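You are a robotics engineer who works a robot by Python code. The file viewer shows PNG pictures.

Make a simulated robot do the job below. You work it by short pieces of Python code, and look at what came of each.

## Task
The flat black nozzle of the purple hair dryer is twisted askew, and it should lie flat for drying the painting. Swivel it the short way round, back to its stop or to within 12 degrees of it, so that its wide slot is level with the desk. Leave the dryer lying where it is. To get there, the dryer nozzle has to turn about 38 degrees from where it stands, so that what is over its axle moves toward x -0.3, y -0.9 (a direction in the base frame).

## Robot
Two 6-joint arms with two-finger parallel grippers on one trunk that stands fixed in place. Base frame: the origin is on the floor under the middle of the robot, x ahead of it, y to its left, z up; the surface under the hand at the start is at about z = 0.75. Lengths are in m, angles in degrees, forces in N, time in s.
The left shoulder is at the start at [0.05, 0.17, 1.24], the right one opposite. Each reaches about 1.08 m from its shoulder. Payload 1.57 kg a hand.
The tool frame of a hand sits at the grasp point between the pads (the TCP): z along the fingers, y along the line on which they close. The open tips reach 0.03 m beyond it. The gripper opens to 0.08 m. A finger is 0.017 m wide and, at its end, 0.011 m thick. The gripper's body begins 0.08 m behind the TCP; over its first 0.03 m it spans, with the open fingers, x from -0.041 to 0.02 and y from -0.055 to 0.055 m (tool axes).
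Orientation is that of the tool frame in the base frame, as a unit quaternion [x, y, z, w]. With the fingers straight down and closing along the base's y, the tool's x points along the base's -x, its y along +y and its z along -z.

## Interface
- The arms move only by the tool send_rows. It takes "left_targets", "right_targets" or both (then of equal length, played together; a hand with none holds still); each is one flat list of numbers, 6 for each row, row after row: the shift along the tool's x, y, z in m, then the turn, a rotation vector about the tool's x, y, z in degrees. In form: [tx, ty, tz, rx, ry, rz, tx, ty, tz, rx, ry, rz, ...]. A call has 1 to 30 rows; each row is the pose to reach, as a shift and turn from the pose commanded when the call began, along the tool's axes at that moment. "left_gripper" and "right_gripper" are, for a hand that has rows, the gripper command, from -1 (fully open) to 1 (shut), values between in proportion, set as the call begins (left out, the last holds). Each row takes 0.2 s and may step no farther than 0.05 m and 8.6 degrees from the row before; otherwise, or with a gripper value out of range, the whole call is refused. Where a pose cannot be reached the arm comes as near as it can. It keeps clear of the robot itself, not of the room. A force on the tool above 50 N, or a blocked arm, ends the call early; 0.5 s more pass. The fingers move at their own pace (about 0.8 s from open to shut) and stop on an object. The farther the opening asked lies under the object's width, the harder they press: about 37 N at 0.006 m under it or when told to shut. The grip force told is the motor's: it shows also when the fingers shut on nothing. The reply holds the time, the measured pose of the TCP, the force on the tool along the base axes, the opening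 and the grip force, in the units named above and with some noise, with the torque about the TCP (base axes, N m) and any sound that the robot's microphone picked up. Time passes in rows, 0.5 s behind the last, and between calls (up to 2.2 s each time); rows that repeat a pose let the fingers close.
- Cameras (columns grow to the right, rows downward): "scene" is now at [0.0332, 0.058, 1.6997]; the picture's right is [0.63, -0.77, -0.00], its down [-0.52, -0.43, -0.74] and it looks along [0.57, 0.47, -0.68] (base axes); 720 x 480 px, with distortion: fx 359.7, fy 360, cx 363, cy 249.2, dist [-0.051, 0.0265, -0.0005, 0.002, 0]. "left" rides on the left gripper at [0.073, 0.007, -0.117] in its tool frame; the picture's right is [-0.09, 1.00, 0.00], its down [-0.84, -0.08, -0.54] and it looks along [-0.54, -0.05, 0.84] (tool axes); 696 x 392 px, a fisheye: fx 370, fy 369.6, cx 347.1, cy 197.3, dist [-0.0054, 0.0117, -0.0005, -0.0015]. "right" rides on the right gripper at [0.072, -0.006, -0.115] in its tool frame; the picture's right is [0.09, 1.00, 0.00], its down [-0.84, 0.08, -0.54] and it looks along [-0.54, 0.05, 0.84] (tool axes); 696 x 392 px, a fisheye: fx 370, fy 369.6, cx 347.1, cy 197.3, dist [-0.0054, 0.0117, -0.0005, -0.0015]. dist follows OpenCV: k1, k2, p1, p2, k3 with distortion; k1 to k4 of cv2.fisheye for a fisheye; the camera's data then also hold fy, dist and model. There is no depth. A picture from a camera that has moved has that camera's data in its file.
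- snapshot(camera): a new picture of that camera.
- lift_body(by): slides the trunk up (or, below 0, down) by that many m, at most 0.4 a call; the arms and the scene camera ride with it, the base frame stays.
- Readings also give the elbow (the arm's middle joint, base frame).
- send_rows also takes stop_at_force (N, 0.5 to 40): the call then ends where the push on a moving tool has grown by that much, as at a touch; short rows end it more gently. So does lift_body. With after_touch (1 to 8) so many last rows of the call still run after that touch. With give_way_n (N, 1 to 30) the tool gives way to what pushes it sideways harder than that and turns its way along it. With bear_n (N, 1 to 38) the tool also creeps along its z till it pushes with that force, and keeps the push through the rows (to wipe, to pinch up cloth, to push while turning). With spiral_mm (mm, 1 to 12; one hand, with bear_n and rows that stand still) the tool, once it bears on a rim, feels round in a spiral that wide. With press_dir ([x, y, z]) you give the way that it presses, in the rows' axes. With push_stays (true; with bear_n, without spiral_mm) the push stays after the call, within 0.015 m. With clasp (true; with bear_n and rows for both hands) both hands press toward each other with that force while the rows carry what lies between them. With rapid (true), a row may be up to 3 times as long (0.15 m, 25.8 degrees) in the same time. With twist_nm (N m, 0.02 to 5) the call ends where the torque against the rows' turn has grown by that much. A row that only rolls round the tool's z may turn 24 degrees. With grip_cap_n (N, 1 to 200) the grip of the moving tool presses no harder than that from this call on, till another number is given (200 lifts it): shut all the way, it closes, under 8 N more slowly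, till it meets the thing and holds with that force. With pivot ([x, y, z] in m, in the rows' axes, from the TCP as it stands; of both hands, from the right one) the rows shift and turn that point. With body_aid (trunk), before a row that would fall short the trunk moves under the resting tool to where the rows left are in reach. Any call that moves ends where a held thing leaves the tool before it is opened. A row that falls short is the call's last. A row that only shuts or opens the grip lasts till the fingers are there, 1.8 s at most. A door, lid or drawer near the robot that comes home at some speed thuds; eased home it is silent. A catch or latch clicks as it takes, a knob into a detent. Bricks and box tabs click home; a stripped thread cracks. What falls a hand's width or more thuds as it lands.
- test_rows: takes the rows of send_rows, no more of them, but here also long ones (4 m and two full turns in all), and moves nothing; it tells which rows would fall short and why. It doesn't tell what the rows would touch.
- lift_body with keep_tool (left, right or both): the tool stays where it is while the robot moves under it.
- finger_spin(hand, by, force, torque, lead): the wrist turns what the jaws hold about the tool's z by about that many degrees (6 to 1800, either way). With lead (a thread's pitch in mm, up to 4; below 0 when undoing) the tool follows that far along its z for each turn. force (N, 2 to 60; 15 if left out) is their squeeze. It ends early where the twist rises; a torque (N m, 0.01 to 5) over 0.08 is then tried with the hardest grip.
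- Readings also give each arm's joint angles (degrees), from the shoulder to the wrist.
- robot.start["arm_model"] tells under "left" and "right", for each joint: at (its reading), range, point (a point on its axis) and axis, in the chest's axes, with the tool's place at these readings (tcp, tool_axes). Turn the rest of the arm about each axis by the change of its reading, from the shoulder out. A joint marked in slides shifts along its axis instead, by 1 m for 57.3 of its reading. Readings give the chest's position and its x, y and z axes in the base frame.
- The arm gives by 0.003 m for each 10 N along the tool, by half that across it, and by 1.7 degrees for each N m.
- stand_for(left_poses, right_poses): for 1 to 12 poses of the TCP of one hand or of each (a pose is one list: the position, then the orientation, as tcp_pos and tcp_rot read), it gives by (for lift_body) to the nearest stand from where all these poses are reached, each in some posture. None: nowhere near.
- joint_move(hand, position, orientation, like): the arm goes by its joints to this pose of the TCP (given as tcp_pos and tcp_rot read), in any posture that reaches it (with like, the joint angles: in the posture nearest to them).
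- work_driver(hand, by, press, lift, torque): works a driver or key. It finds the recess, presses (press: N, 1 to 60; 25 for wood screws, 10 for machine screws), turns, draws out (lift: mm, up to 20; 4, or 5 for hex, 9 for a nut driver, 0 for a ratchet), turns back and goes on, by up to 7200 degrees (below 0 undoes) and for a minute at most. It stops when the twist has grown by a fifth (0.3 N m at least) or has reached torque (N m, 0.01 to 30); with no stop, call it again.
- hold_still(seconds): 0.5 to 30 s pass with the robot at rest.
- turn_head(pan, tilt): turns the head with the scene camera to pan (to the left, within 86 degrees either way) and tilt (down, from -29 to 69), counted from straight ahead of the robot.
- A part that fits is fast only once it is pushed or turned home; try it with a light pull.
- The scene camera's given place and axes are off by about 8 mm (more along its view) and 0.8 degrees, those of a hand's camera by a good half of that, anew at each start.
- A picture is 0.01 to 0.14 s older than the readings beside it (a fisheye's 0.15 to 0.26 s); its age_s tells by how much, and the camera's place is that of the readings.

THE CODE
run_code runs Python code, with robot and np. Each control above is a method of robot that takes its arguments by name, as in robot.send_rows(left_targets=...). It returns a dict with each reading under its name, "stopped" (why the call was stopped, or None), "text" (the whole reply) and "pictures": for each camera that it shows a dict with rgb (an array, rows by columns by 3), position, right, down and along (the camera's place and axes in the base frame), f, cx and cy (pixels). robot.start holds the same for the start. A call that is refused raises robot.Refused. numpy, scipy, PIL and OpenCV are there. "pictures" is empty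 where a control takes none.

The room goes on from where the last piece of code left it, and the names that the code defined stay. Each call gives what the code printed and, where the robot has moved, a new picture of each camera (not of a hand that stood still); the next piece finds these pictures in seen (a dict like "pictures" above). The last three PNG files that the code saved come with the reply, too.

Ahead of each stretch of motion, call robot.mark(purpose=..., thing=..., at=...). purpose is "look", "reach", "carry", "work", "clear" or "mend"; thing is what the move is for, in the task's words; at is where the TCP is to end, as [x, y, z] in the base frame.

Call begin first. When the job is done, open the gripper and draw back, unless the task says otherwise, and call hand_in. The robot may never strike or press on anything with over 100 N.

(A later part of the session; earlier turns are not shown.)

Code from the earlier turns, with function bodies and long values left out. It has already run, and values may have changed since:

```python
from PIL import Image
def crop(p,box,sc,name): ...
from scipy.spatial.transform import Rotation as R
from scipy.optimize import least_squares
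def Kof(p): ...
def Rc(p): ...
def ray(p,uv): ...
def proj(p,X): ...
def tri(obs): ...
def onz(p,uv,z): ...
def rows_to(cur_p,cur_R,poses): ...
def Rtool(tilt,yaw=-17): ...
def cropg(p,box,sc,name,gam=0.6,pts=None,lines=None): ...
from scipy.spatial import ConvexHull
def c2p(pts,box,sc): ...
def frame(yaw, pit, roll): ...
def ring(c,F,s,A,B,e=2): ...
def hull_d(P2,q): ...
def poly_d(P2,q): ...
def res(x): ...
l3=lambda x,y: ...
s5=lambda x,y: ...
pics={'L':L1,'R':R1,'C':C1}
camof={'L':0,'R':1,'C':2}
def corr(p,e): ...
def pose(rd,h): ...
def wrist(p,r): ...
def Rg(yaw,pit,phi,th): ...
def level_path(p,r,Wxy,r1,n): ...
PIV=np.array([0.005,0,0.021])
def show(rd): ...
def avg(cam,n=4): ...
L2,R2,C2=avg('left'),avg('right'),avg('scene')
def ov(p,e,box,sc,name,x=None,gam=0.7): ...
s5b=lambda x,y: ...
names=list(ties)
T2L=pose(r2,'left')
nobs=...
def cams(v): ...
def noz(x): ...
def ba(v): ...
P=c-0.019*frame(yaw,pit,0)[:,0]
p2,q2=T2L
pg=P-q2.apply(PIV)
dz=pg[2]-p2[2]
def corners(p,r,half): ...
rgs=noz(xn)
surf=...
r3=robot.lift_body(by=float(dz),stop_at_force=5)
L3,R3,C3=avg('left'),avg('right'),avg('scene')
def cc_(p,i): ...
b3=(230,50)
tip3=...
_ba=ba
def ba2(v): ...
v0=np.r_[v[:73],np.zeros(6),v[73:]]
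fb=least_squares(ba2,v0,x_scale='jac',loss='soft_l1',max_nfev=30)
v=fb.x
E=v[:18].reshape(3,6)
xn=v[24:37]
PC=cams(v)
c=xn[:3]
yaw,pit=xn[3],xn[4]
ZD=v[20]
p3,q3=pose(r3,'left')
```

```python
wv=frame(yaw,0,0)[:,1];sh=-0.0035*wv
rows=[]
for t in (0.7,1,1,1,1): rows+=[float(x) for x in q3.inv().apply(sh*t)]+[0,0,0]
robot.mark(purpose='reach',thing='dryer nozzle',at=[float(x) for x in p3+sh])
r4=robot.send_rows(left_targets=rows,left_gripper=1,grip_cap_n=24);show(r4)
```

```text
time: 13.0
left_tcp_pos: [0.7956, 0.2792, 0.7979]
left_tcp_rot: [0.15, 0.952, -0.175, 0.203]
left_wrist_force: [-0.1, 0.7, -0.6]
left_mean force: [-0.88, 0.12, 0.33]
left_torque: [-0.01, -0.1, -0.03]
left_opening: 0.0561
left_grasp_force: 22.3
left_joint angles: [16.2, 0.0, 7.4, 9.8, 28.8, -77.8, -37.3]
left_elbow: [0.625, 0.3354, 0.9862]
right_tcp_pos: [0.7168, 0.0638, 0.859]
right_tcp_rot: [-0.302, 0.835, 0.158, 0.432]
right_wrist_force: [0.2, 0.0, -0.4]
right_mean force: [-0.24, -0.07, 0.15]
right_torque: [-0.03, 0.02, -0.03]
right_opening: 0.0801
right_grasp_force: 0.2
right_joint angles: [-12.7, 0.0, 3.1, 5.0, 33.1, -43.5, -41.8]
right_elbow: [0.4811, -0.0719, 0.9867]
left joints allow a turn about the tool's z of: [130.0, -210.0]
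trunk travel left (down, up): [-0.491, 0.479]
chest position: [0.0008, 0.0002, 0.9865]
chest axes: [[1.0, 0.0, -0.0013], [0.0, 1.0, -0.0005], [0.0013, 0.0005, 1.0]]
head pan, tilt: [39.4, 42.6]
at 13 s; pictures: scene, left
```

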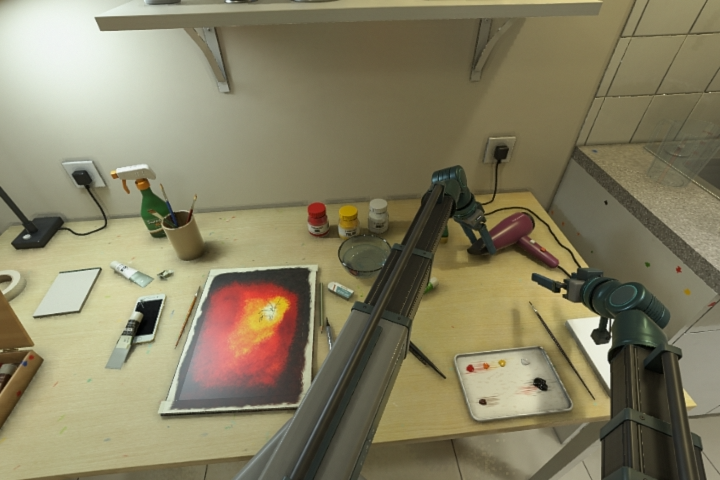

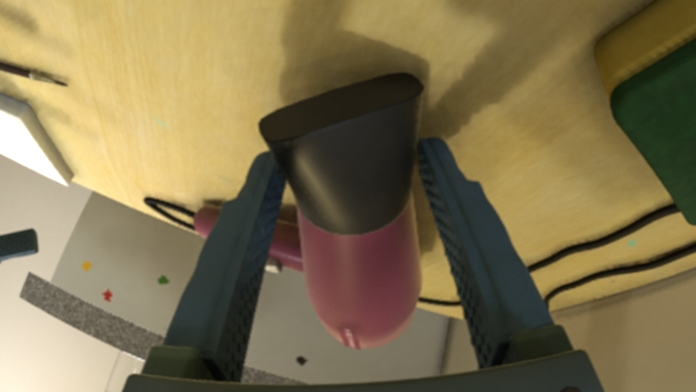

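```python
from scipy.optimize import brentq
p4=np.array([0.7956,0.2792,0.7968]);q4=R.concatenate([q2,q3,pose(r4,'left')[1]]).mean()
a=frame(yaw,pit,0)[:,0]
PV=np.array([0.006,0,0.0215]);Pw=p4+q4.apply(PV);Wz=wrist(p4,q4)[2]
print(Pw,c-0.019*a)
def turn_pose(dphi):
    def mk(d):
        r=R.from_rotvec(a*np.radians(dphi))*q4*R.from_euler('y',-d,degrees=True);return Pw-r.apply(PV),r
    d=brentq(lambda d:wrist(*mk(d))[2]-Wz,-18,15);return (*mk(d),d)
n=15;path=[]
for i in range(1,n+1):
    t=i/n;t=0.6*t+0.4*(3*t*t-2*t**3);p_,r_,d=turn_pose(38*t);path.append((p_,r_))
    print(round(38*t,1),round(d,1),p_,round(corners(p_,r_,0.028)[:,2].min()-ZD,4),wrist(p_,r_))
trows=rows_to(p4,q4,path)
print(robot.test_rows(left_targets=trows)['text'])
L4=avg('left');cropg(L4,(230,50,470,250),5,'a.png',gam=0.55,lines=[proj(cc_(L4,0),r) for r in noz(xn)]);
```

```text
[0.7976 0.272  0.7758] [0.7982 0.2735 0.7762]
1.7 1.0 [0.795  0.2787 0.7969] 0.0083 [0.7156 0.3604 0.9851]
3.8 1.9 [0.7944 0.2781 0.797 ] 0.0096 [0.7092 0.3539 0.9851]
6.1 2.8 [0.7937 0.2774 0.7971] 0.0112 [0.7027 0.3463 0.9851]
8.7 3.5 [0.7931 0.2765 0.7972] 0.0129 [0.6966 0.3377 0.9851]
11.5 4.0 [0.7926 0.2756 0.7972] 0.0147 [0.691  0.3282 0.9851]
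14.5 4.3 [0.7921 0.2746 0.7972] 0.0167 [0.6862 0.3179 0.9851]
17.5 4.2 [0.7917 0.2735 0.7972] 0.0165 [0.6823 0.307  0.9851]
20.5 3.9 [0.7914 0.2724 0.7972] 0.0144 [0.6794 0.2955 0.9851]
23.5 3.3 [0.7913 0.2712 0.7971] 0.0124 [0.6777 0.2837 0.9851]
26.5 2.3 [0.7912 0.27   0.797 ] 0.0105 [0.6771 0.2716 0.9851]
29.3 1.1 [0.7913 0.2688 0.7969] 0.0087 [0.6777 0.2596 0.9851]
31.9 -0.3 [0.7915 0.2677 0.7968] 0.0071 [0.6796 0.2477 0.9851]
34.2 -2.0 [0.7918 0.2666 0.7966] 0.0056 [0.6825 0.2364 0.9851]
36.3 -3.7 [0.7922 0.2657 0.7965] 0.0044 [0.6863 0.2259 0.9851]
38.0 -5.5 [0.7927 0.2649 0.7963] 0.0034 [0.6906 0.2167 0.9851]
every row is in reach
at 13 s; pictures: scene, a.png
```

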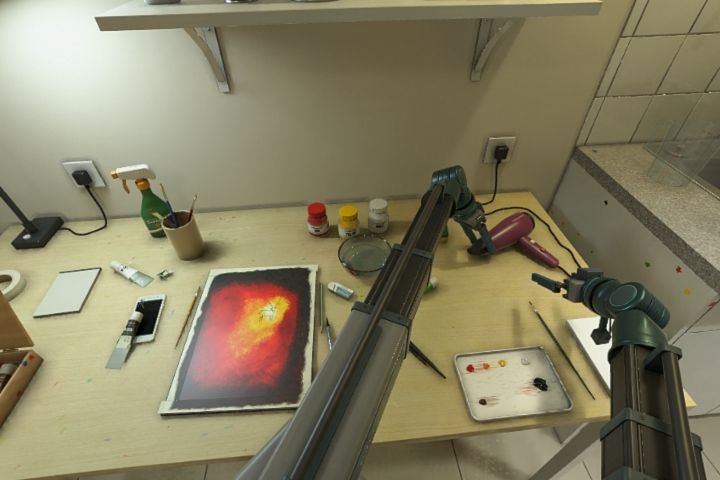

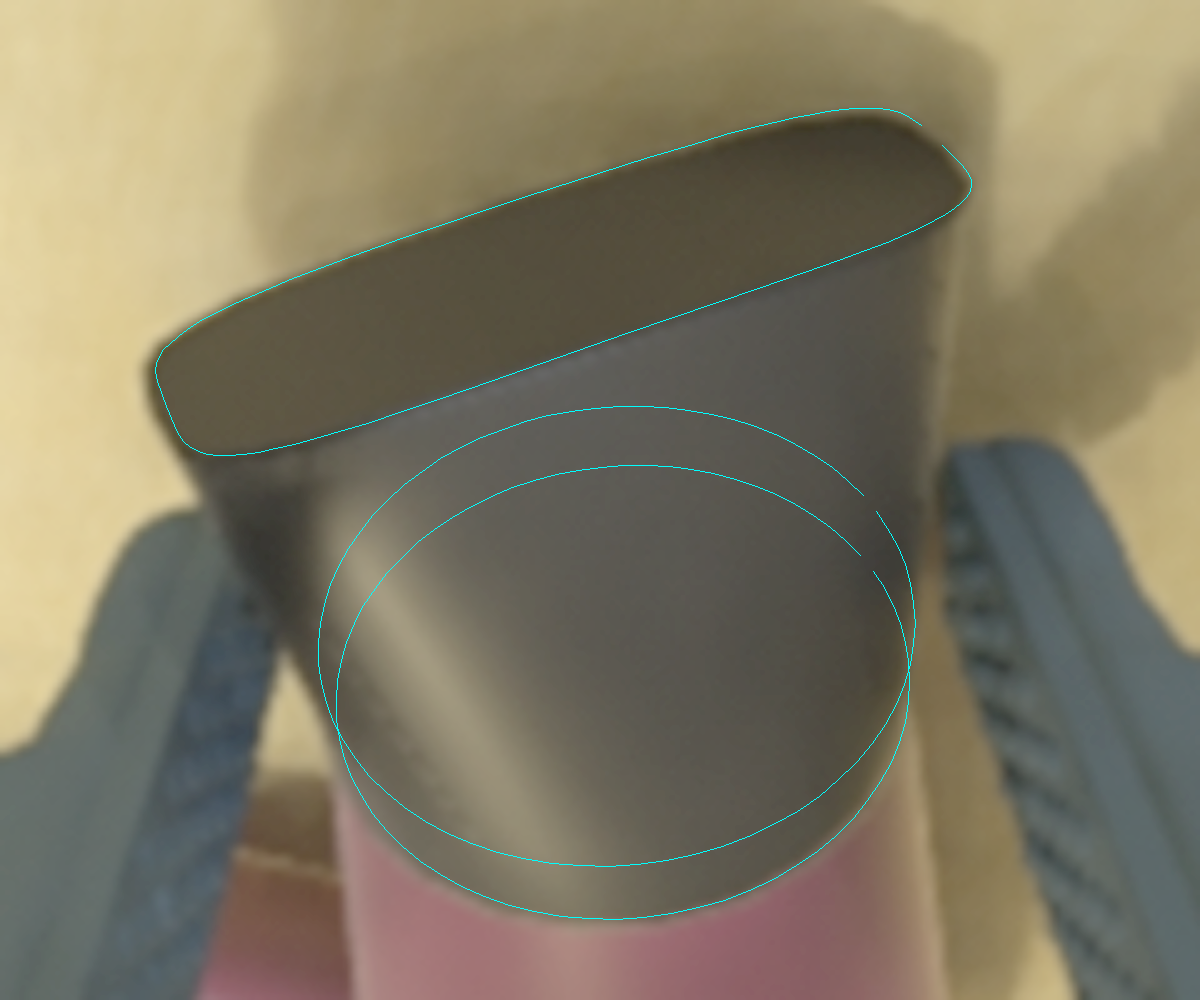

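```python
robot.mark(purpose='work',thing='dryer nozzle',at=[float(x) for x in path[-1][0]])
r5=robot.send_rows(left_targets=trows,twist_nm=0.7);show(r5);print(r5['stopped'])
p5,q5=pose(r5,'left');print(p5-path[-1][0],(q5*path[-1][1].inv()).as_rotvec(degrees=True))
```

```text
time: 16.3
left_tcp_pos: [0.7936, 0.2656, 0.7962]
left_tcp_rot: [0.178, 0.947, 0.155, 0.216]
left_wrist_force: [-0.2, 0.6, -0.4]
left_torque: [-0.01, 0.04, -0.19]
left_opening: 0.0562
left_grasp_force: 21.2
left_joint angles: [4.2, 0.0, 5.8, 8.1, -12.0, -61.3, -22.5]
left_elbow: [0.5912, 0.2108, 0.9868]
right_tcp_pos: [0.7169, 0.0636, 0.8589]
right_tcp_rot: [-0.302, 0.835, 0.158, 0.432]
right_wrist_force: [0.0, -1.0, 0.2]
right_torque: [0.0, -0.03, 0.01]
right_opening: 0.0801
right_grasp_force: 0.0
right_joint angles: [-12.7, 0.0, 3.1, 5.0, 33.1, -43.5, -41.8]
right_elbow: [0.4811, -0.0719, 0.9867]
left joints allow a turn about the tool's z of: [150.0, -190.0]
trunk travel left (down, up): [-0.491, 0.479]
chest position: [0.0009, -0.0001, 0.9865]
chest axes: [[1.0, 0.0, -0.0014], [0.0, 1.0, -0.0002], [0.0014, 0.0002, 1.0]]
head pan, tilt: [39.4, 42.6]
None
[ 0.0009  0.0007 -0.0001] [-0.3404 -0.1326  0.3755]
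at 17 s; pictures: scene, left
```

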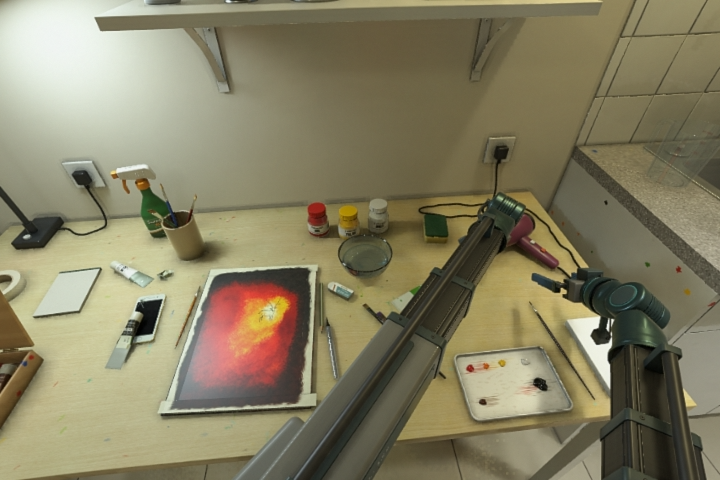

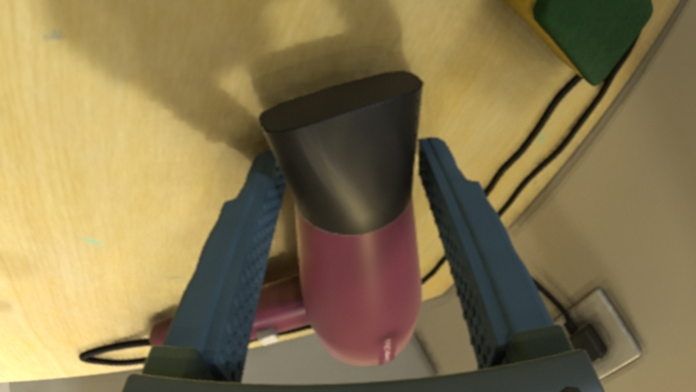

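```python
L5,R5=avg('left'),avg('right')
x5=xn.copy();x5[5]=0
cropg(L5,(230,50,470,250),5,'a.png',gam=0.55)
cropg(R5,(200,40,520,200),4,'b.png',gam=0.7,lines=[proj(cc_(R5,1),r) for r in noz(x5)])
cropg(R3,(200,40,520,200),4,'c.png',gam=0.7);
```

```text
at 20 s; pictures: a.png, b.png, c.png
```

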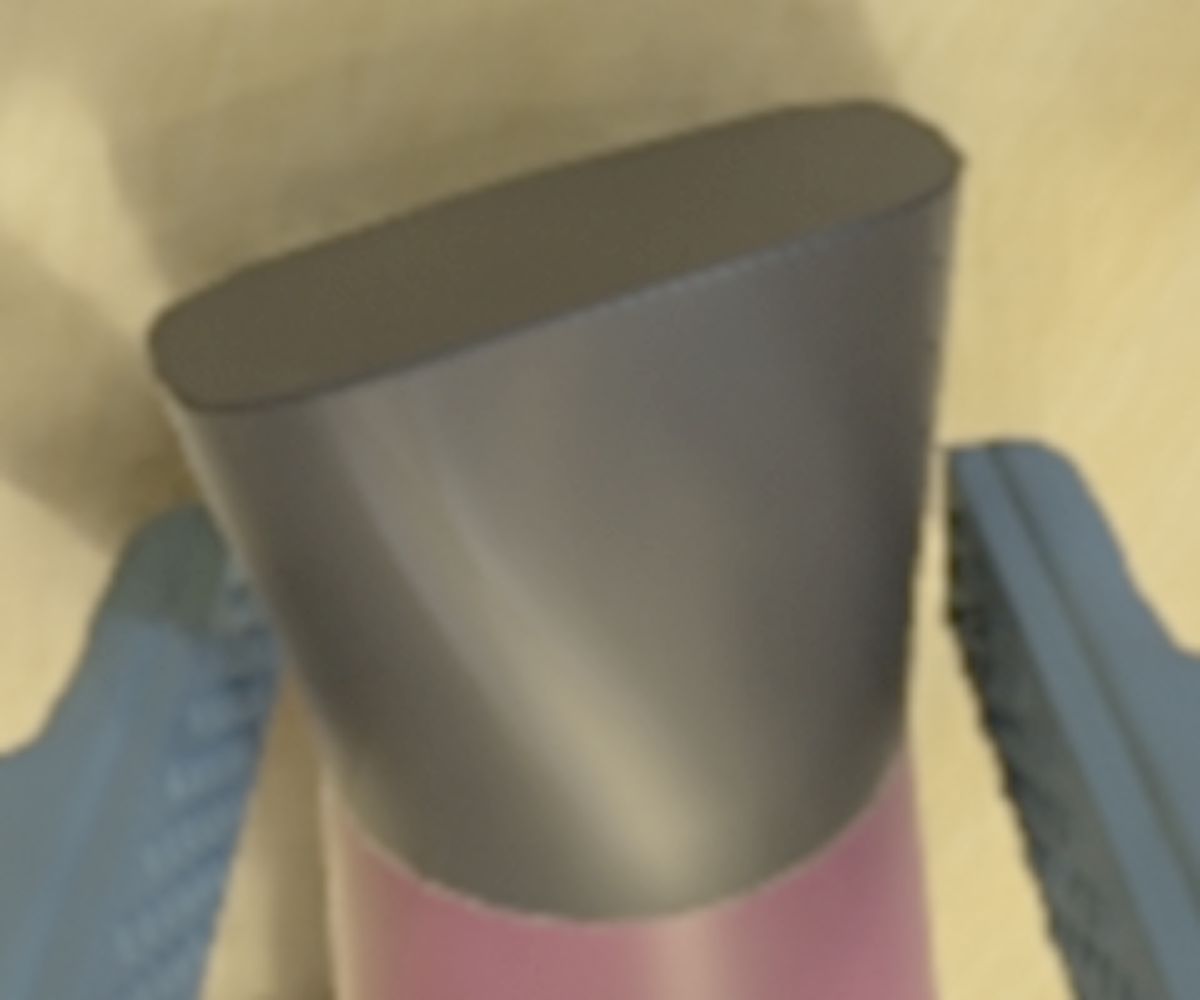

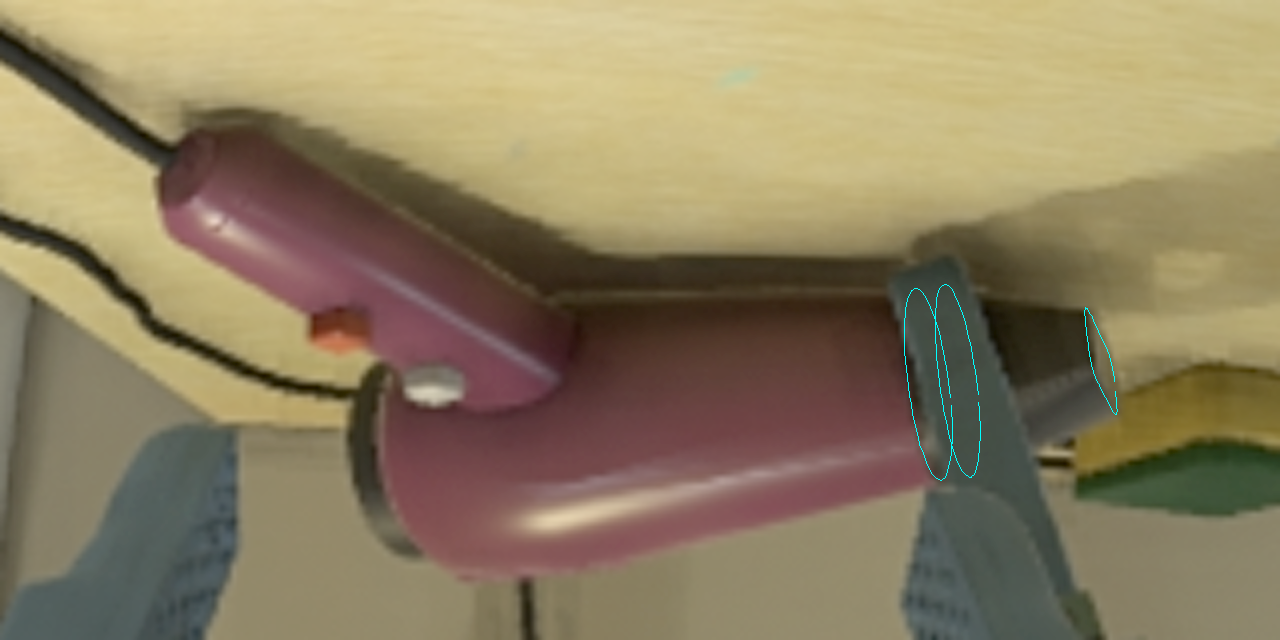

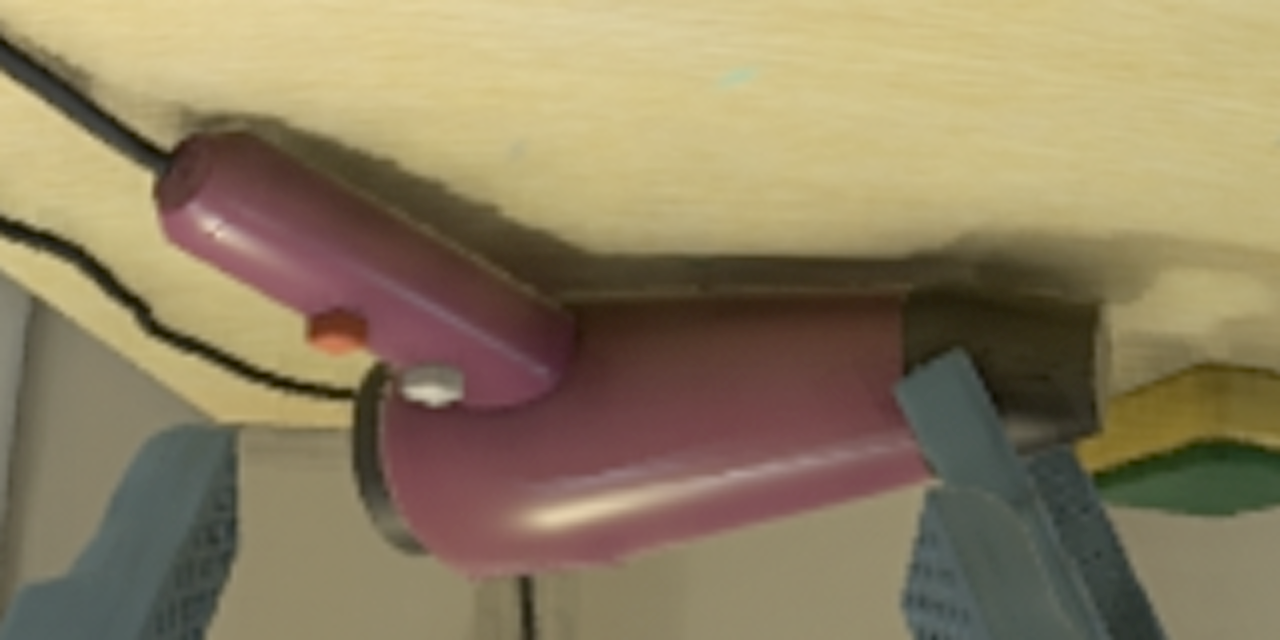

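```python
def fitpose(Q,tip,seam,sil,x_init):
    def rs(y):
        x=x_init.copy();x[:6]=y;rg_=noz(x)
        return np.r_[poly_d(proj(Q,rg_[2]),tip),poly_d(proj(Q,rg_[0]),seam),hull_d(proj(Q,np.vstack(rg_)),sil)]
    f=least_squares(rs,x_init[:6],x_scale=[.001]*3+[1]*3);x=x_init.copy();x[:6]=f.x;return x,np.sqrt(np.mean(f.fun**2))
tip5=c2p([(149,342),(180,305),(240,270),(420,206),(600,152),(770,111),(865,100),(925,122),(963,160),(935,193),(800,240),(600,306),(420,365),(290,403),(215,412),(170,385)],b3,5)
seam5=c2p([(350,815),(420,878),(520,912),(610,922),(720,902),(820,850),(890,775)],b3,5)
sil5=c2p([(200,480),(270,620),(320,735),(950,260),(935,420),(912,640)],b3,5)
x5f,e=fitpose(cc_(L5,0),tip5,seam5,sil5,x5);print(x5f[:6],e,'before',xn[:6])
cropg(L5,(230,50,470,250),5,'a.png',gam=0.55,lines=[proj(cc_(L5,0),r) for r in noz(x5f)])
rgs=noz(x5f);surf=np.vstack([rgs[0],rgs[1]]+[rgs[1]+(rgs[2]-rgs[1])*t for t in np.linspace(0,1,20)])
sh=-0.0035*wv
for h in (0,0.005,0.01,0.015,0.02,0.03):
    loc=q5.inv().apply(surf-(p5+sh+[0,0,h]));m=(abs(loc[:,0])<0.011)&(loc[:,2]<0.031)
    if m.any(): print(h,loc[m,1].min(),loc[m,1].max())
print(corners(p5,q5,0.034)[:,2].min()-ZD)
```

```text
[  0.8142   0.2669   0.7778 -20.1944  -5.5516  -1.2969] 0.48798258289430535 before [  0.8159   0.267    0.7782 -20.2231  -6.1104 -37.2456]
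0 -0.022272382587943274 0.02922201022770309
0.005 -0.0239825201486696 0.027159320354285612
0.01 -0.025692657709395897 0.024855513865098742
0.015 -0.02709555498898644 0.021372507340855093
0.02 -0.02743436137750806 0.017608797938008836
0.03 -0.024055761314099238 0.005594170033688262
0.0011585715586835965
at 20 s; pictures: a.png
```

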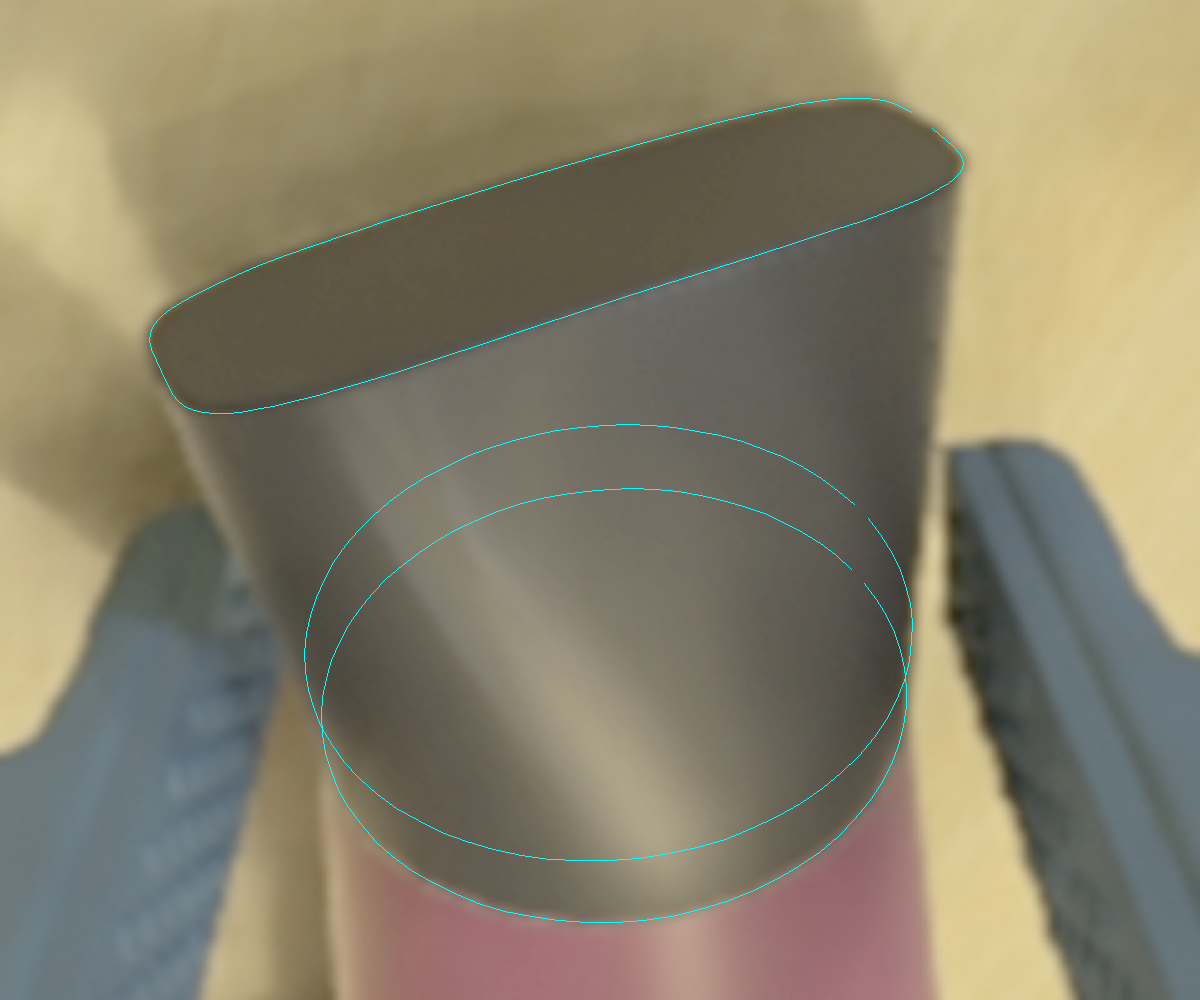

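```python
sh=-0.002*wv
robot.mark(purpose='clear',thing='dryer nozzle',at=[float(x) for x in p5+sh+[0,0,0.14]])
rows=[0.0]*6
for t in (0.5,1): rows+=[float(x) for x in q5.inv().apply(sh*t)]+[0,0,0]
r6=robot.send_rows(left_targets=rows,left_gripper=-0.72);show(r6)
if r6['stopped'] is None and r6['left_opening']>0.066:
    r7=robot.lift_body(by=0.14);show(r7)
```

```text
time: 21.8
left_tcp_pos: [0.7907, 0.2637, 0.796]
left_tcp_rot: [0.183, 0.947, 0.153, 0.216]
left_wrist_force: [0.1, 0.2, 0.1]
left_torque: [-0.04, -0.02, -0.02]
left_opening: 0.0688
left_grasp_force: 0.1
left_joint angles: [4.2, 0.0, 5.7, 8.0, -11.6, -61.3, -23.0]
left_elbow: [0.5875, 0.2119, 0.9859]
right_tcp_pos: [0.7169, 0.0637, 0.859]
right_tcp_rot: [-0.302, 0.835, 0.158, 0.432]
right_wrist_force: [0.2, -1.1, -0.5]
right_torque: [-0.02, 0.0, 0.02]
right_opening: 0.0801
right_grasp_force: 0.0
right_joint angles: [-12.7, 0.0, 3.1, 5.0, 33.1, -43.5, -41.8]
right_elbow: [0.4811, -0.0719, 0.9867]
left joints allow a turn about the tool's z of: [150.0, -190.0]
trunk travel left (down, up): [-0.491, 0.479]
chest position: [0.0008, -0.0, 0.9865]
chest axes: [[1.0, 0.0, -0.0013], [0.0, 1.0, -0.0003], [0.0013, 0.0003, 1.0]]
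head pan, tilt: [39.4, 42.6]
time: 23.9
left_tcp_pos: [0.7923, 0.2628, 0.936]
left_tcp_rot: [0.182, 0.947, 0.153, 0.216]
left_wrist_force: [0.1, 0.5, 0.0]
left_torque: [-0.01, 0.0, -0.01]
left_opening: 0.0688
left_grasp_force: 0.1
left_joint angles: [4.1, 0.0, 5.7, 8.0, -11.7, -61.2, -22.9]
left_elbow: [0.5869, 0.2108, 1.1261]
right_tcp_pos: [0.717, 0.0658, 0.9982]
right_tcp_rot: [-0.303, 0.833, 0.157, 0.435]
right_wrist_force: [0.5, 0.1, -0.3]
right_torque: [-0.02, -0.01, 0.03]
right_opening: 0.0801
right_grasp_force: 0.0
right_joint angles: [-12.7, 0.0, 3.1, 5.0, 33.2, -43.2, -42.0]
right_elbow: [0.4776, -0.0755, 1.1263]
trunk travel left (down, up): [-0.631, 0.339]
chest position: [0.0017, -0.0, 1.1268]
chest axes: [[1.0, 0.0, -0.0014], [0.0, 1.0, -0.0003], [0.0014, 0.0003, 1.0]]
head pan, tilt: [39.4, 42.6]
at 24 s; pictures: scene, right, left
```

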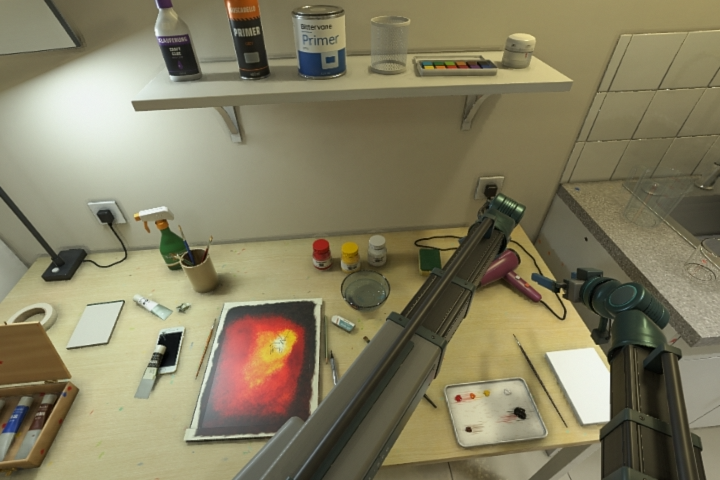

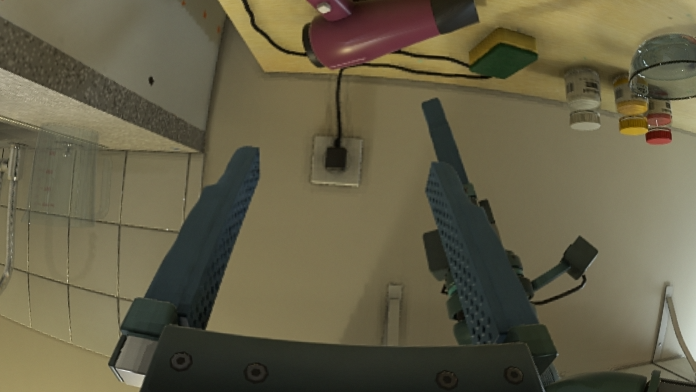

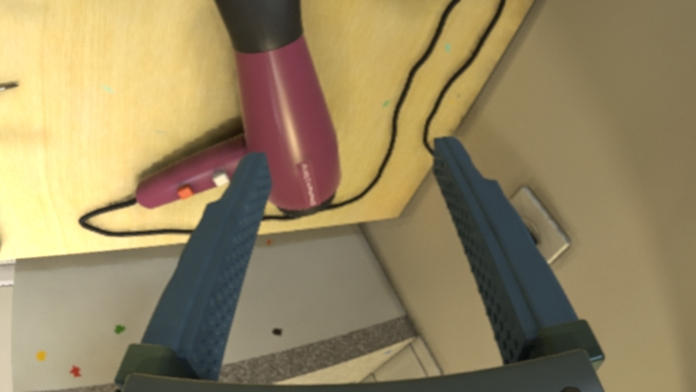

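```python
L7,R7=avg('left'),avg('right')
def lines(Q,x):
    rg_=noz(x);return [proj(Q,r) for r in rg_]+[proj(Q,np.array([rg_[1][i],rg_[2][i]])) for i in (0,36)]
xo=x5f.copy();xo[5]=-15
Image.fromarray(np.hstack([cropg(R7,(420,0,500,50),8,None,lines=lines(cc_(R7,1),x)) for x in (x5f,xo)])).save('a.png')
Image.fromarray(cropg(L7,(190,0,330,80),7,None,lines=lines(cc_(L7,0),x5f))).save('b.png')
if 'left' in r6['pictures']:
    L6=r6['pictures']['left'];Image.fromarray(cropg(L6,(230,50,470,250),4,None,gam=0.55,lines=lines(cc_(L6,0),x5f))).save('c.png')
X=v[79:].reshape(-1,3)
for n in ('white','red','hend'): print(n,proj(cc_(L7,0),X[names.index(n)]))
```

```text
white [[225.2425 182.2906]]
red [[189.746 195.699]]
hend [[140.2306 201.0476]]
at 24 s; pictures: a.png, b.png
```

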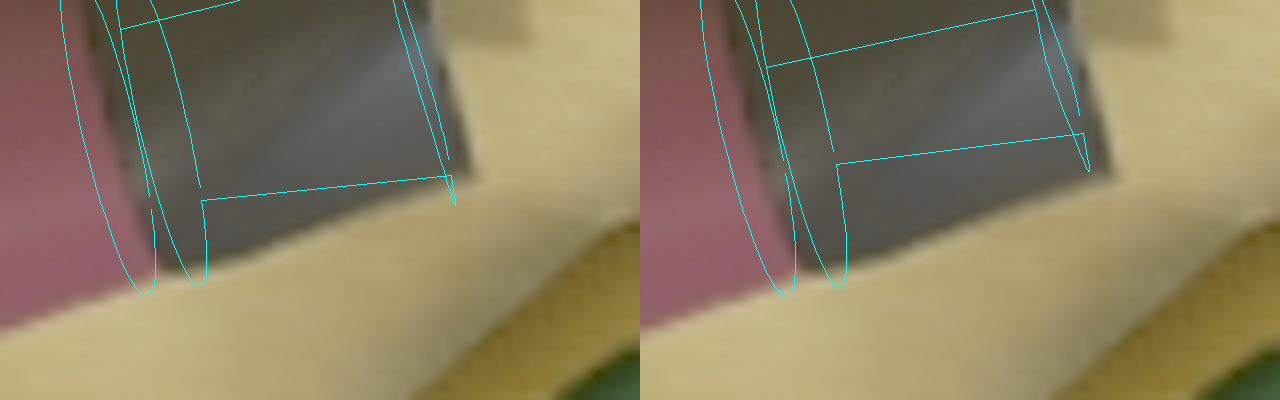

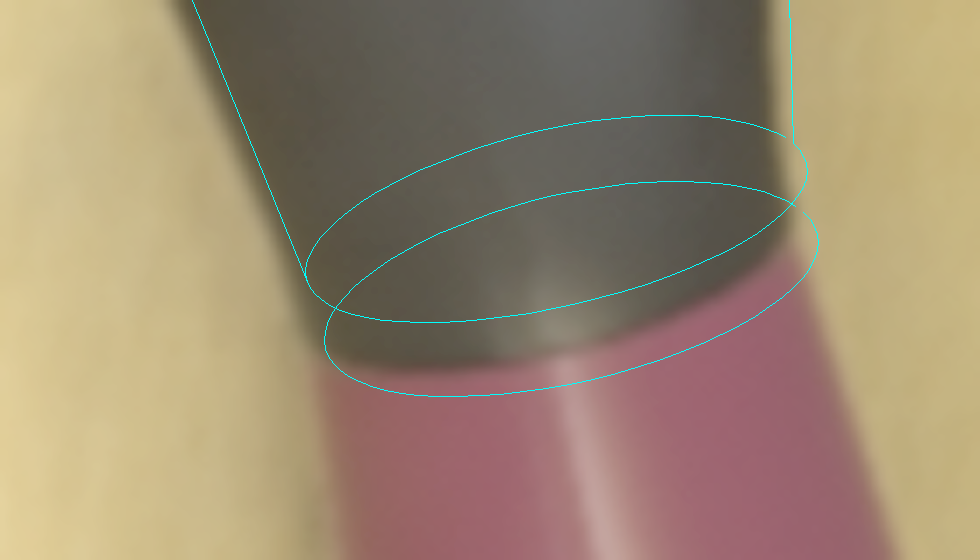

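```python
oR=dict(sil=c2p([(160,272),(210,272),(300,243),(400,204),(478,180),(455,100),(432,10)],(420,0),8),seam=c2p([(84,10),(102,100),(130,195),(155,262)],(420,0),8))
oL=dict(sil=c2p([(175,8),(222,120),(270,240),(305,330),(771,8),(775,120),(788,215)],(190,0),7),seam=c2p([(325,358),(420,372),(520,362),(620,338),(720,295),(785,245)],(190,0),7))
Xb={n:X[names.index(n)] for n in('white','red','hend')}
def fit7(roll0):
    def rs(y):
        x=x5f.copy();x[:6]=y[:6];rg_=noz(x);out=[]
        for Q,o,dv in((cc_(L7,0),oL,y[6:8]),(cc_(R7,1),oR,y[8:10])):
            out+=list(poly_d(proj(Q,rg_[0])+dv,o['seam']))+list(hull_d(proj(Q,np.vstack(rg_))+dv,o['sil']))
        return np.r_[out,y[6:]/3,(y[3]-x5f[3])/1.5,(y[4]-x5f[4])/1.5]
    y0=np.r_[x5f[:5],roll0,np.zeros(4)];f=least_squares(rs,y0,x_scale=[.001]*3+[1]*7)
    return f.x,np.sqrt(np.mean(f.fun**2)),np.sqrt(np.diag(np.linalg.pinv(f.jac.T@f.jac)))[5]*0.5
for r0_ in(-20,0): print(fit7(r0_))
```

```text
(array([  0.8131,   0.2666,   0.773 , -20.1052,  -6.0196,  -5.956 ,
        -0.9078,   0.967 ,   2.184 ,   1.9747]), np.float64(0.3584443708942931), np.float64(2.643076305411608))
(array([  0.8131,   0.2666,   0.773 , -20.1169,  -6.0109,  -6.1059,
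        -0.9094,   0.9509,   2.1743,   1.9845]), np.float64(0.358704141046221), np.float64(2.46523159198843))
at 24 s; pictures: none, as the robot has not moved
```

```python
from scipy.ndimage import map_coordinates,gaussian_filter
def edge_pts(p,Q,P3,sel,rng=4):
    P2=proj(Q,P3);h=ConvexHull(P2);V=P2[h.vertices];out=[]
    im=p['rgb'].astype(float);g=im[...,1]+0.5*im[...,0]-0.5*im[...,2]
    for a_,b_ in zip(V,np.roll(V,-1,0)):
        Ls=np.linalg.norm(b_-a_)
        if Ls<12: continue
        d=(b_-a_)/Ls;nn=np.array([d[1],-d[0]])
        for t in np.arange(3,Ls-3,3):
            q=a_+d*t
            if not sel(q): continue
            ss=np.arange(-rng,rng+.01,0.1);pts=q+ss[:,None]*nn
            if pts.min()<1: continue
            pr=np.mean([map_coordinates(g,(pts+k*d)[:,::-1].T,order=3,prefilter=True) for k in(-1,0,1)],0)
            gr=np.gradient(gaussian_filter(pr,4));i=gr.argmax()
            if 2<i<len(ss)-3 and gr[i]>1.2: out.append(pts[i])
    return np.array(out)
def barrel(x,s=0.10): 
    F=frame(*x[3:6]);r=x[6]+(x[11]-x[6])*s/0.11;return np.vstack([ring(x[:3],F,0,x[6],x[6]),ring(x[:3],F,s,r,r)])
x7=x5f.copy();x7[:6]=fit7(0)[0][:6]
QL,QR=cc_(L7,0),cc_(R7,1)
bL7=edge_pts(L7,QL,barrel(x7),lambda q:q[1]<115);bR7=edge_pts(R7,QR,barrel(x7),lambda q:q[1]>15)
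nL7=edge_pts(L7,QL,np.vstack(noz(x7)),lambda q:q[1]>2);nR7=edge_pts(R7,QR,np.vstack(noz(x7)),lambda q:q[1]>2)
# the same barrel edge in the earlier side view, as a reference for the pitch
Q2=PC['R2'];bR2=edge_pts(R2,Q2,barrel(xn),lambda q:q[1]>60)
def pitchfit(Q,b,x0_):
    def rs(y):
        x=x0_.copy();x[2]=y[0];x[4]=y[1];return hull_d(proj(Q,barrel(x)),b)
    f=least_squares(rs,[x0_[2],x0_[4]],x_scale=[.001,1],loss='soft_l1',f_scale=0.3);return f.x,np.median(abs(f.fun)),len(b)
print('before',pitchfit(Q2,bR2,xn),'after',pitchfit(QR,bR7,x7))
def rs(y):
    x=x5f.copy();x[:6]=y[:6];rg_=noz(x);out=[]
    for Q,o,b,nn,dv in((QL,oL,bL7,nL7,y[6:8]),(QR,oR,bR7,nR7,y[8:10])):
        out+=list(poly_d(proj(Q,rg_[0])+dv,o['seam']))+list(hull_d(proj(Q,np.vstack(rg_))+dv,np.vstack([o['sil'],nn])))+list(hull_d(proj(Q,barrel(x))+dv,b))
    return np.r_[out,y[6:]/3]
f=least_squares(rs,np.r_[x7[:6],np.zeros(4)],x_scale=[.001]*3+[1]*7,loss='soft_l1',f_scale=0.4)
print(f.x,np.sqrt(np.mean(f.fun**2)),np.sqrt(np.diag(np.linalg.pinv(f.jac.T@f.jac)))[3:6]*0.4)
x7[:6]=f.x[:6]
cropg(R7,(300,0,500,80),6,'a.png',pts=np.vstack([bR7,nR7]),lines=[l+f.x[8:10] for l in lines(QR,x7)]);
cropg(L7,(190,0,350,130),6,'b.png',pts=np.vstack([bL7,nL7]),lines=[l+f.x[6:8] for l in lines(QL,x7)]);
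```

```text
before (array([ 0.7779, -5.8868]), np.float64(0.26977044878898937), 27) after (array([ 0.7752, -7.1281]), np.float64(0.1666539408455776), 23)
[  0.8149   0.2663   0.7703 -19.7845  -6.4047  -2.288   -0.6484   0.917
   3.4434   2.9793] 0.3339006496570983 [0.1662 0.2513 1.4028]
at 24 s; pictures: a.png, b.png
```

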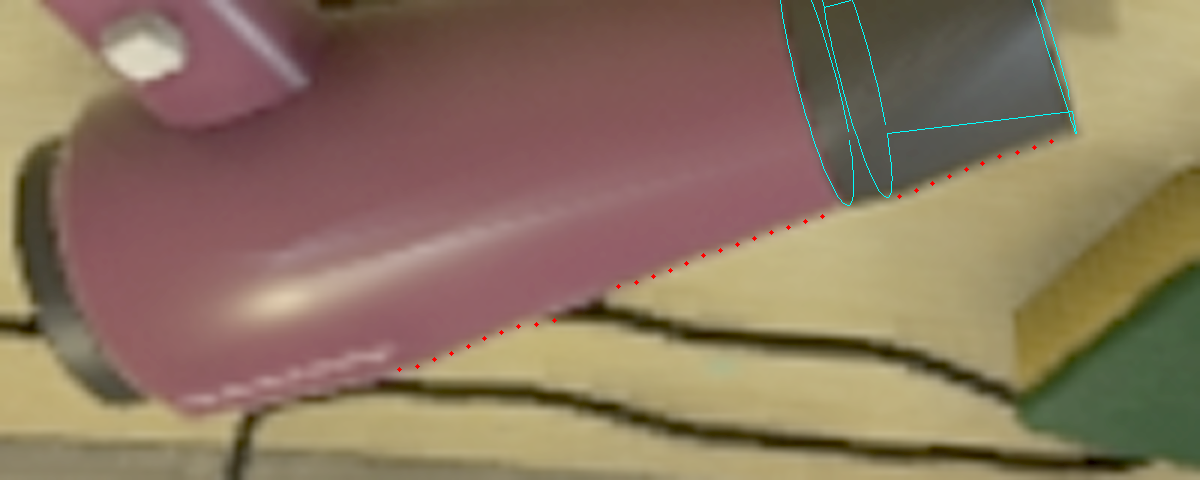

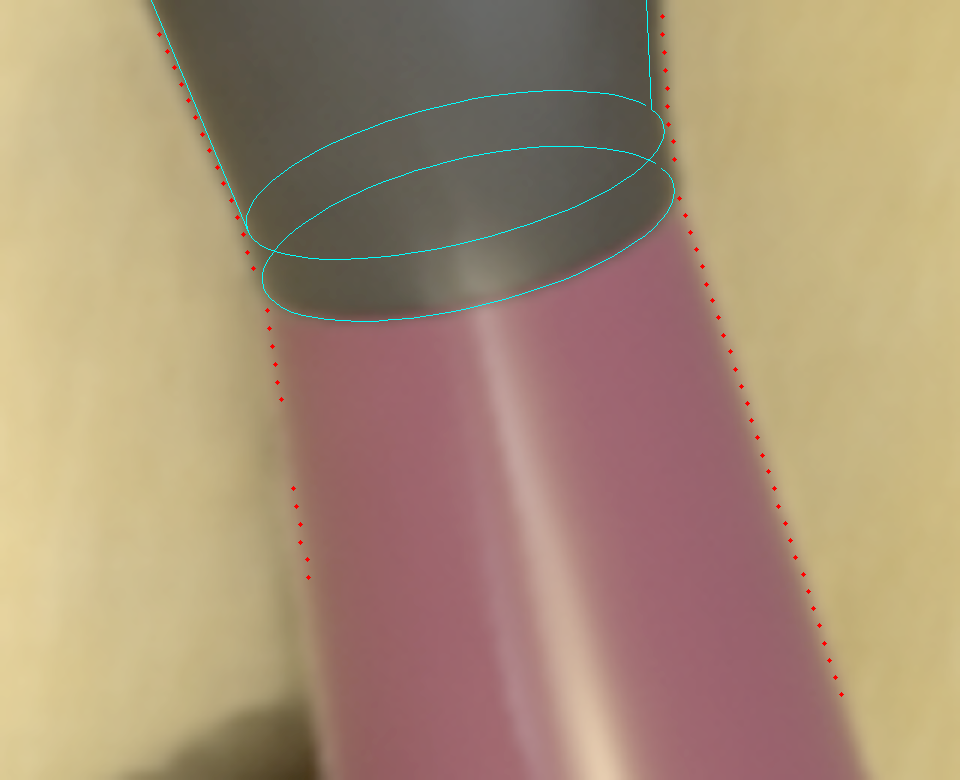

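Request:
hand_in()

```text
Handed in.
```

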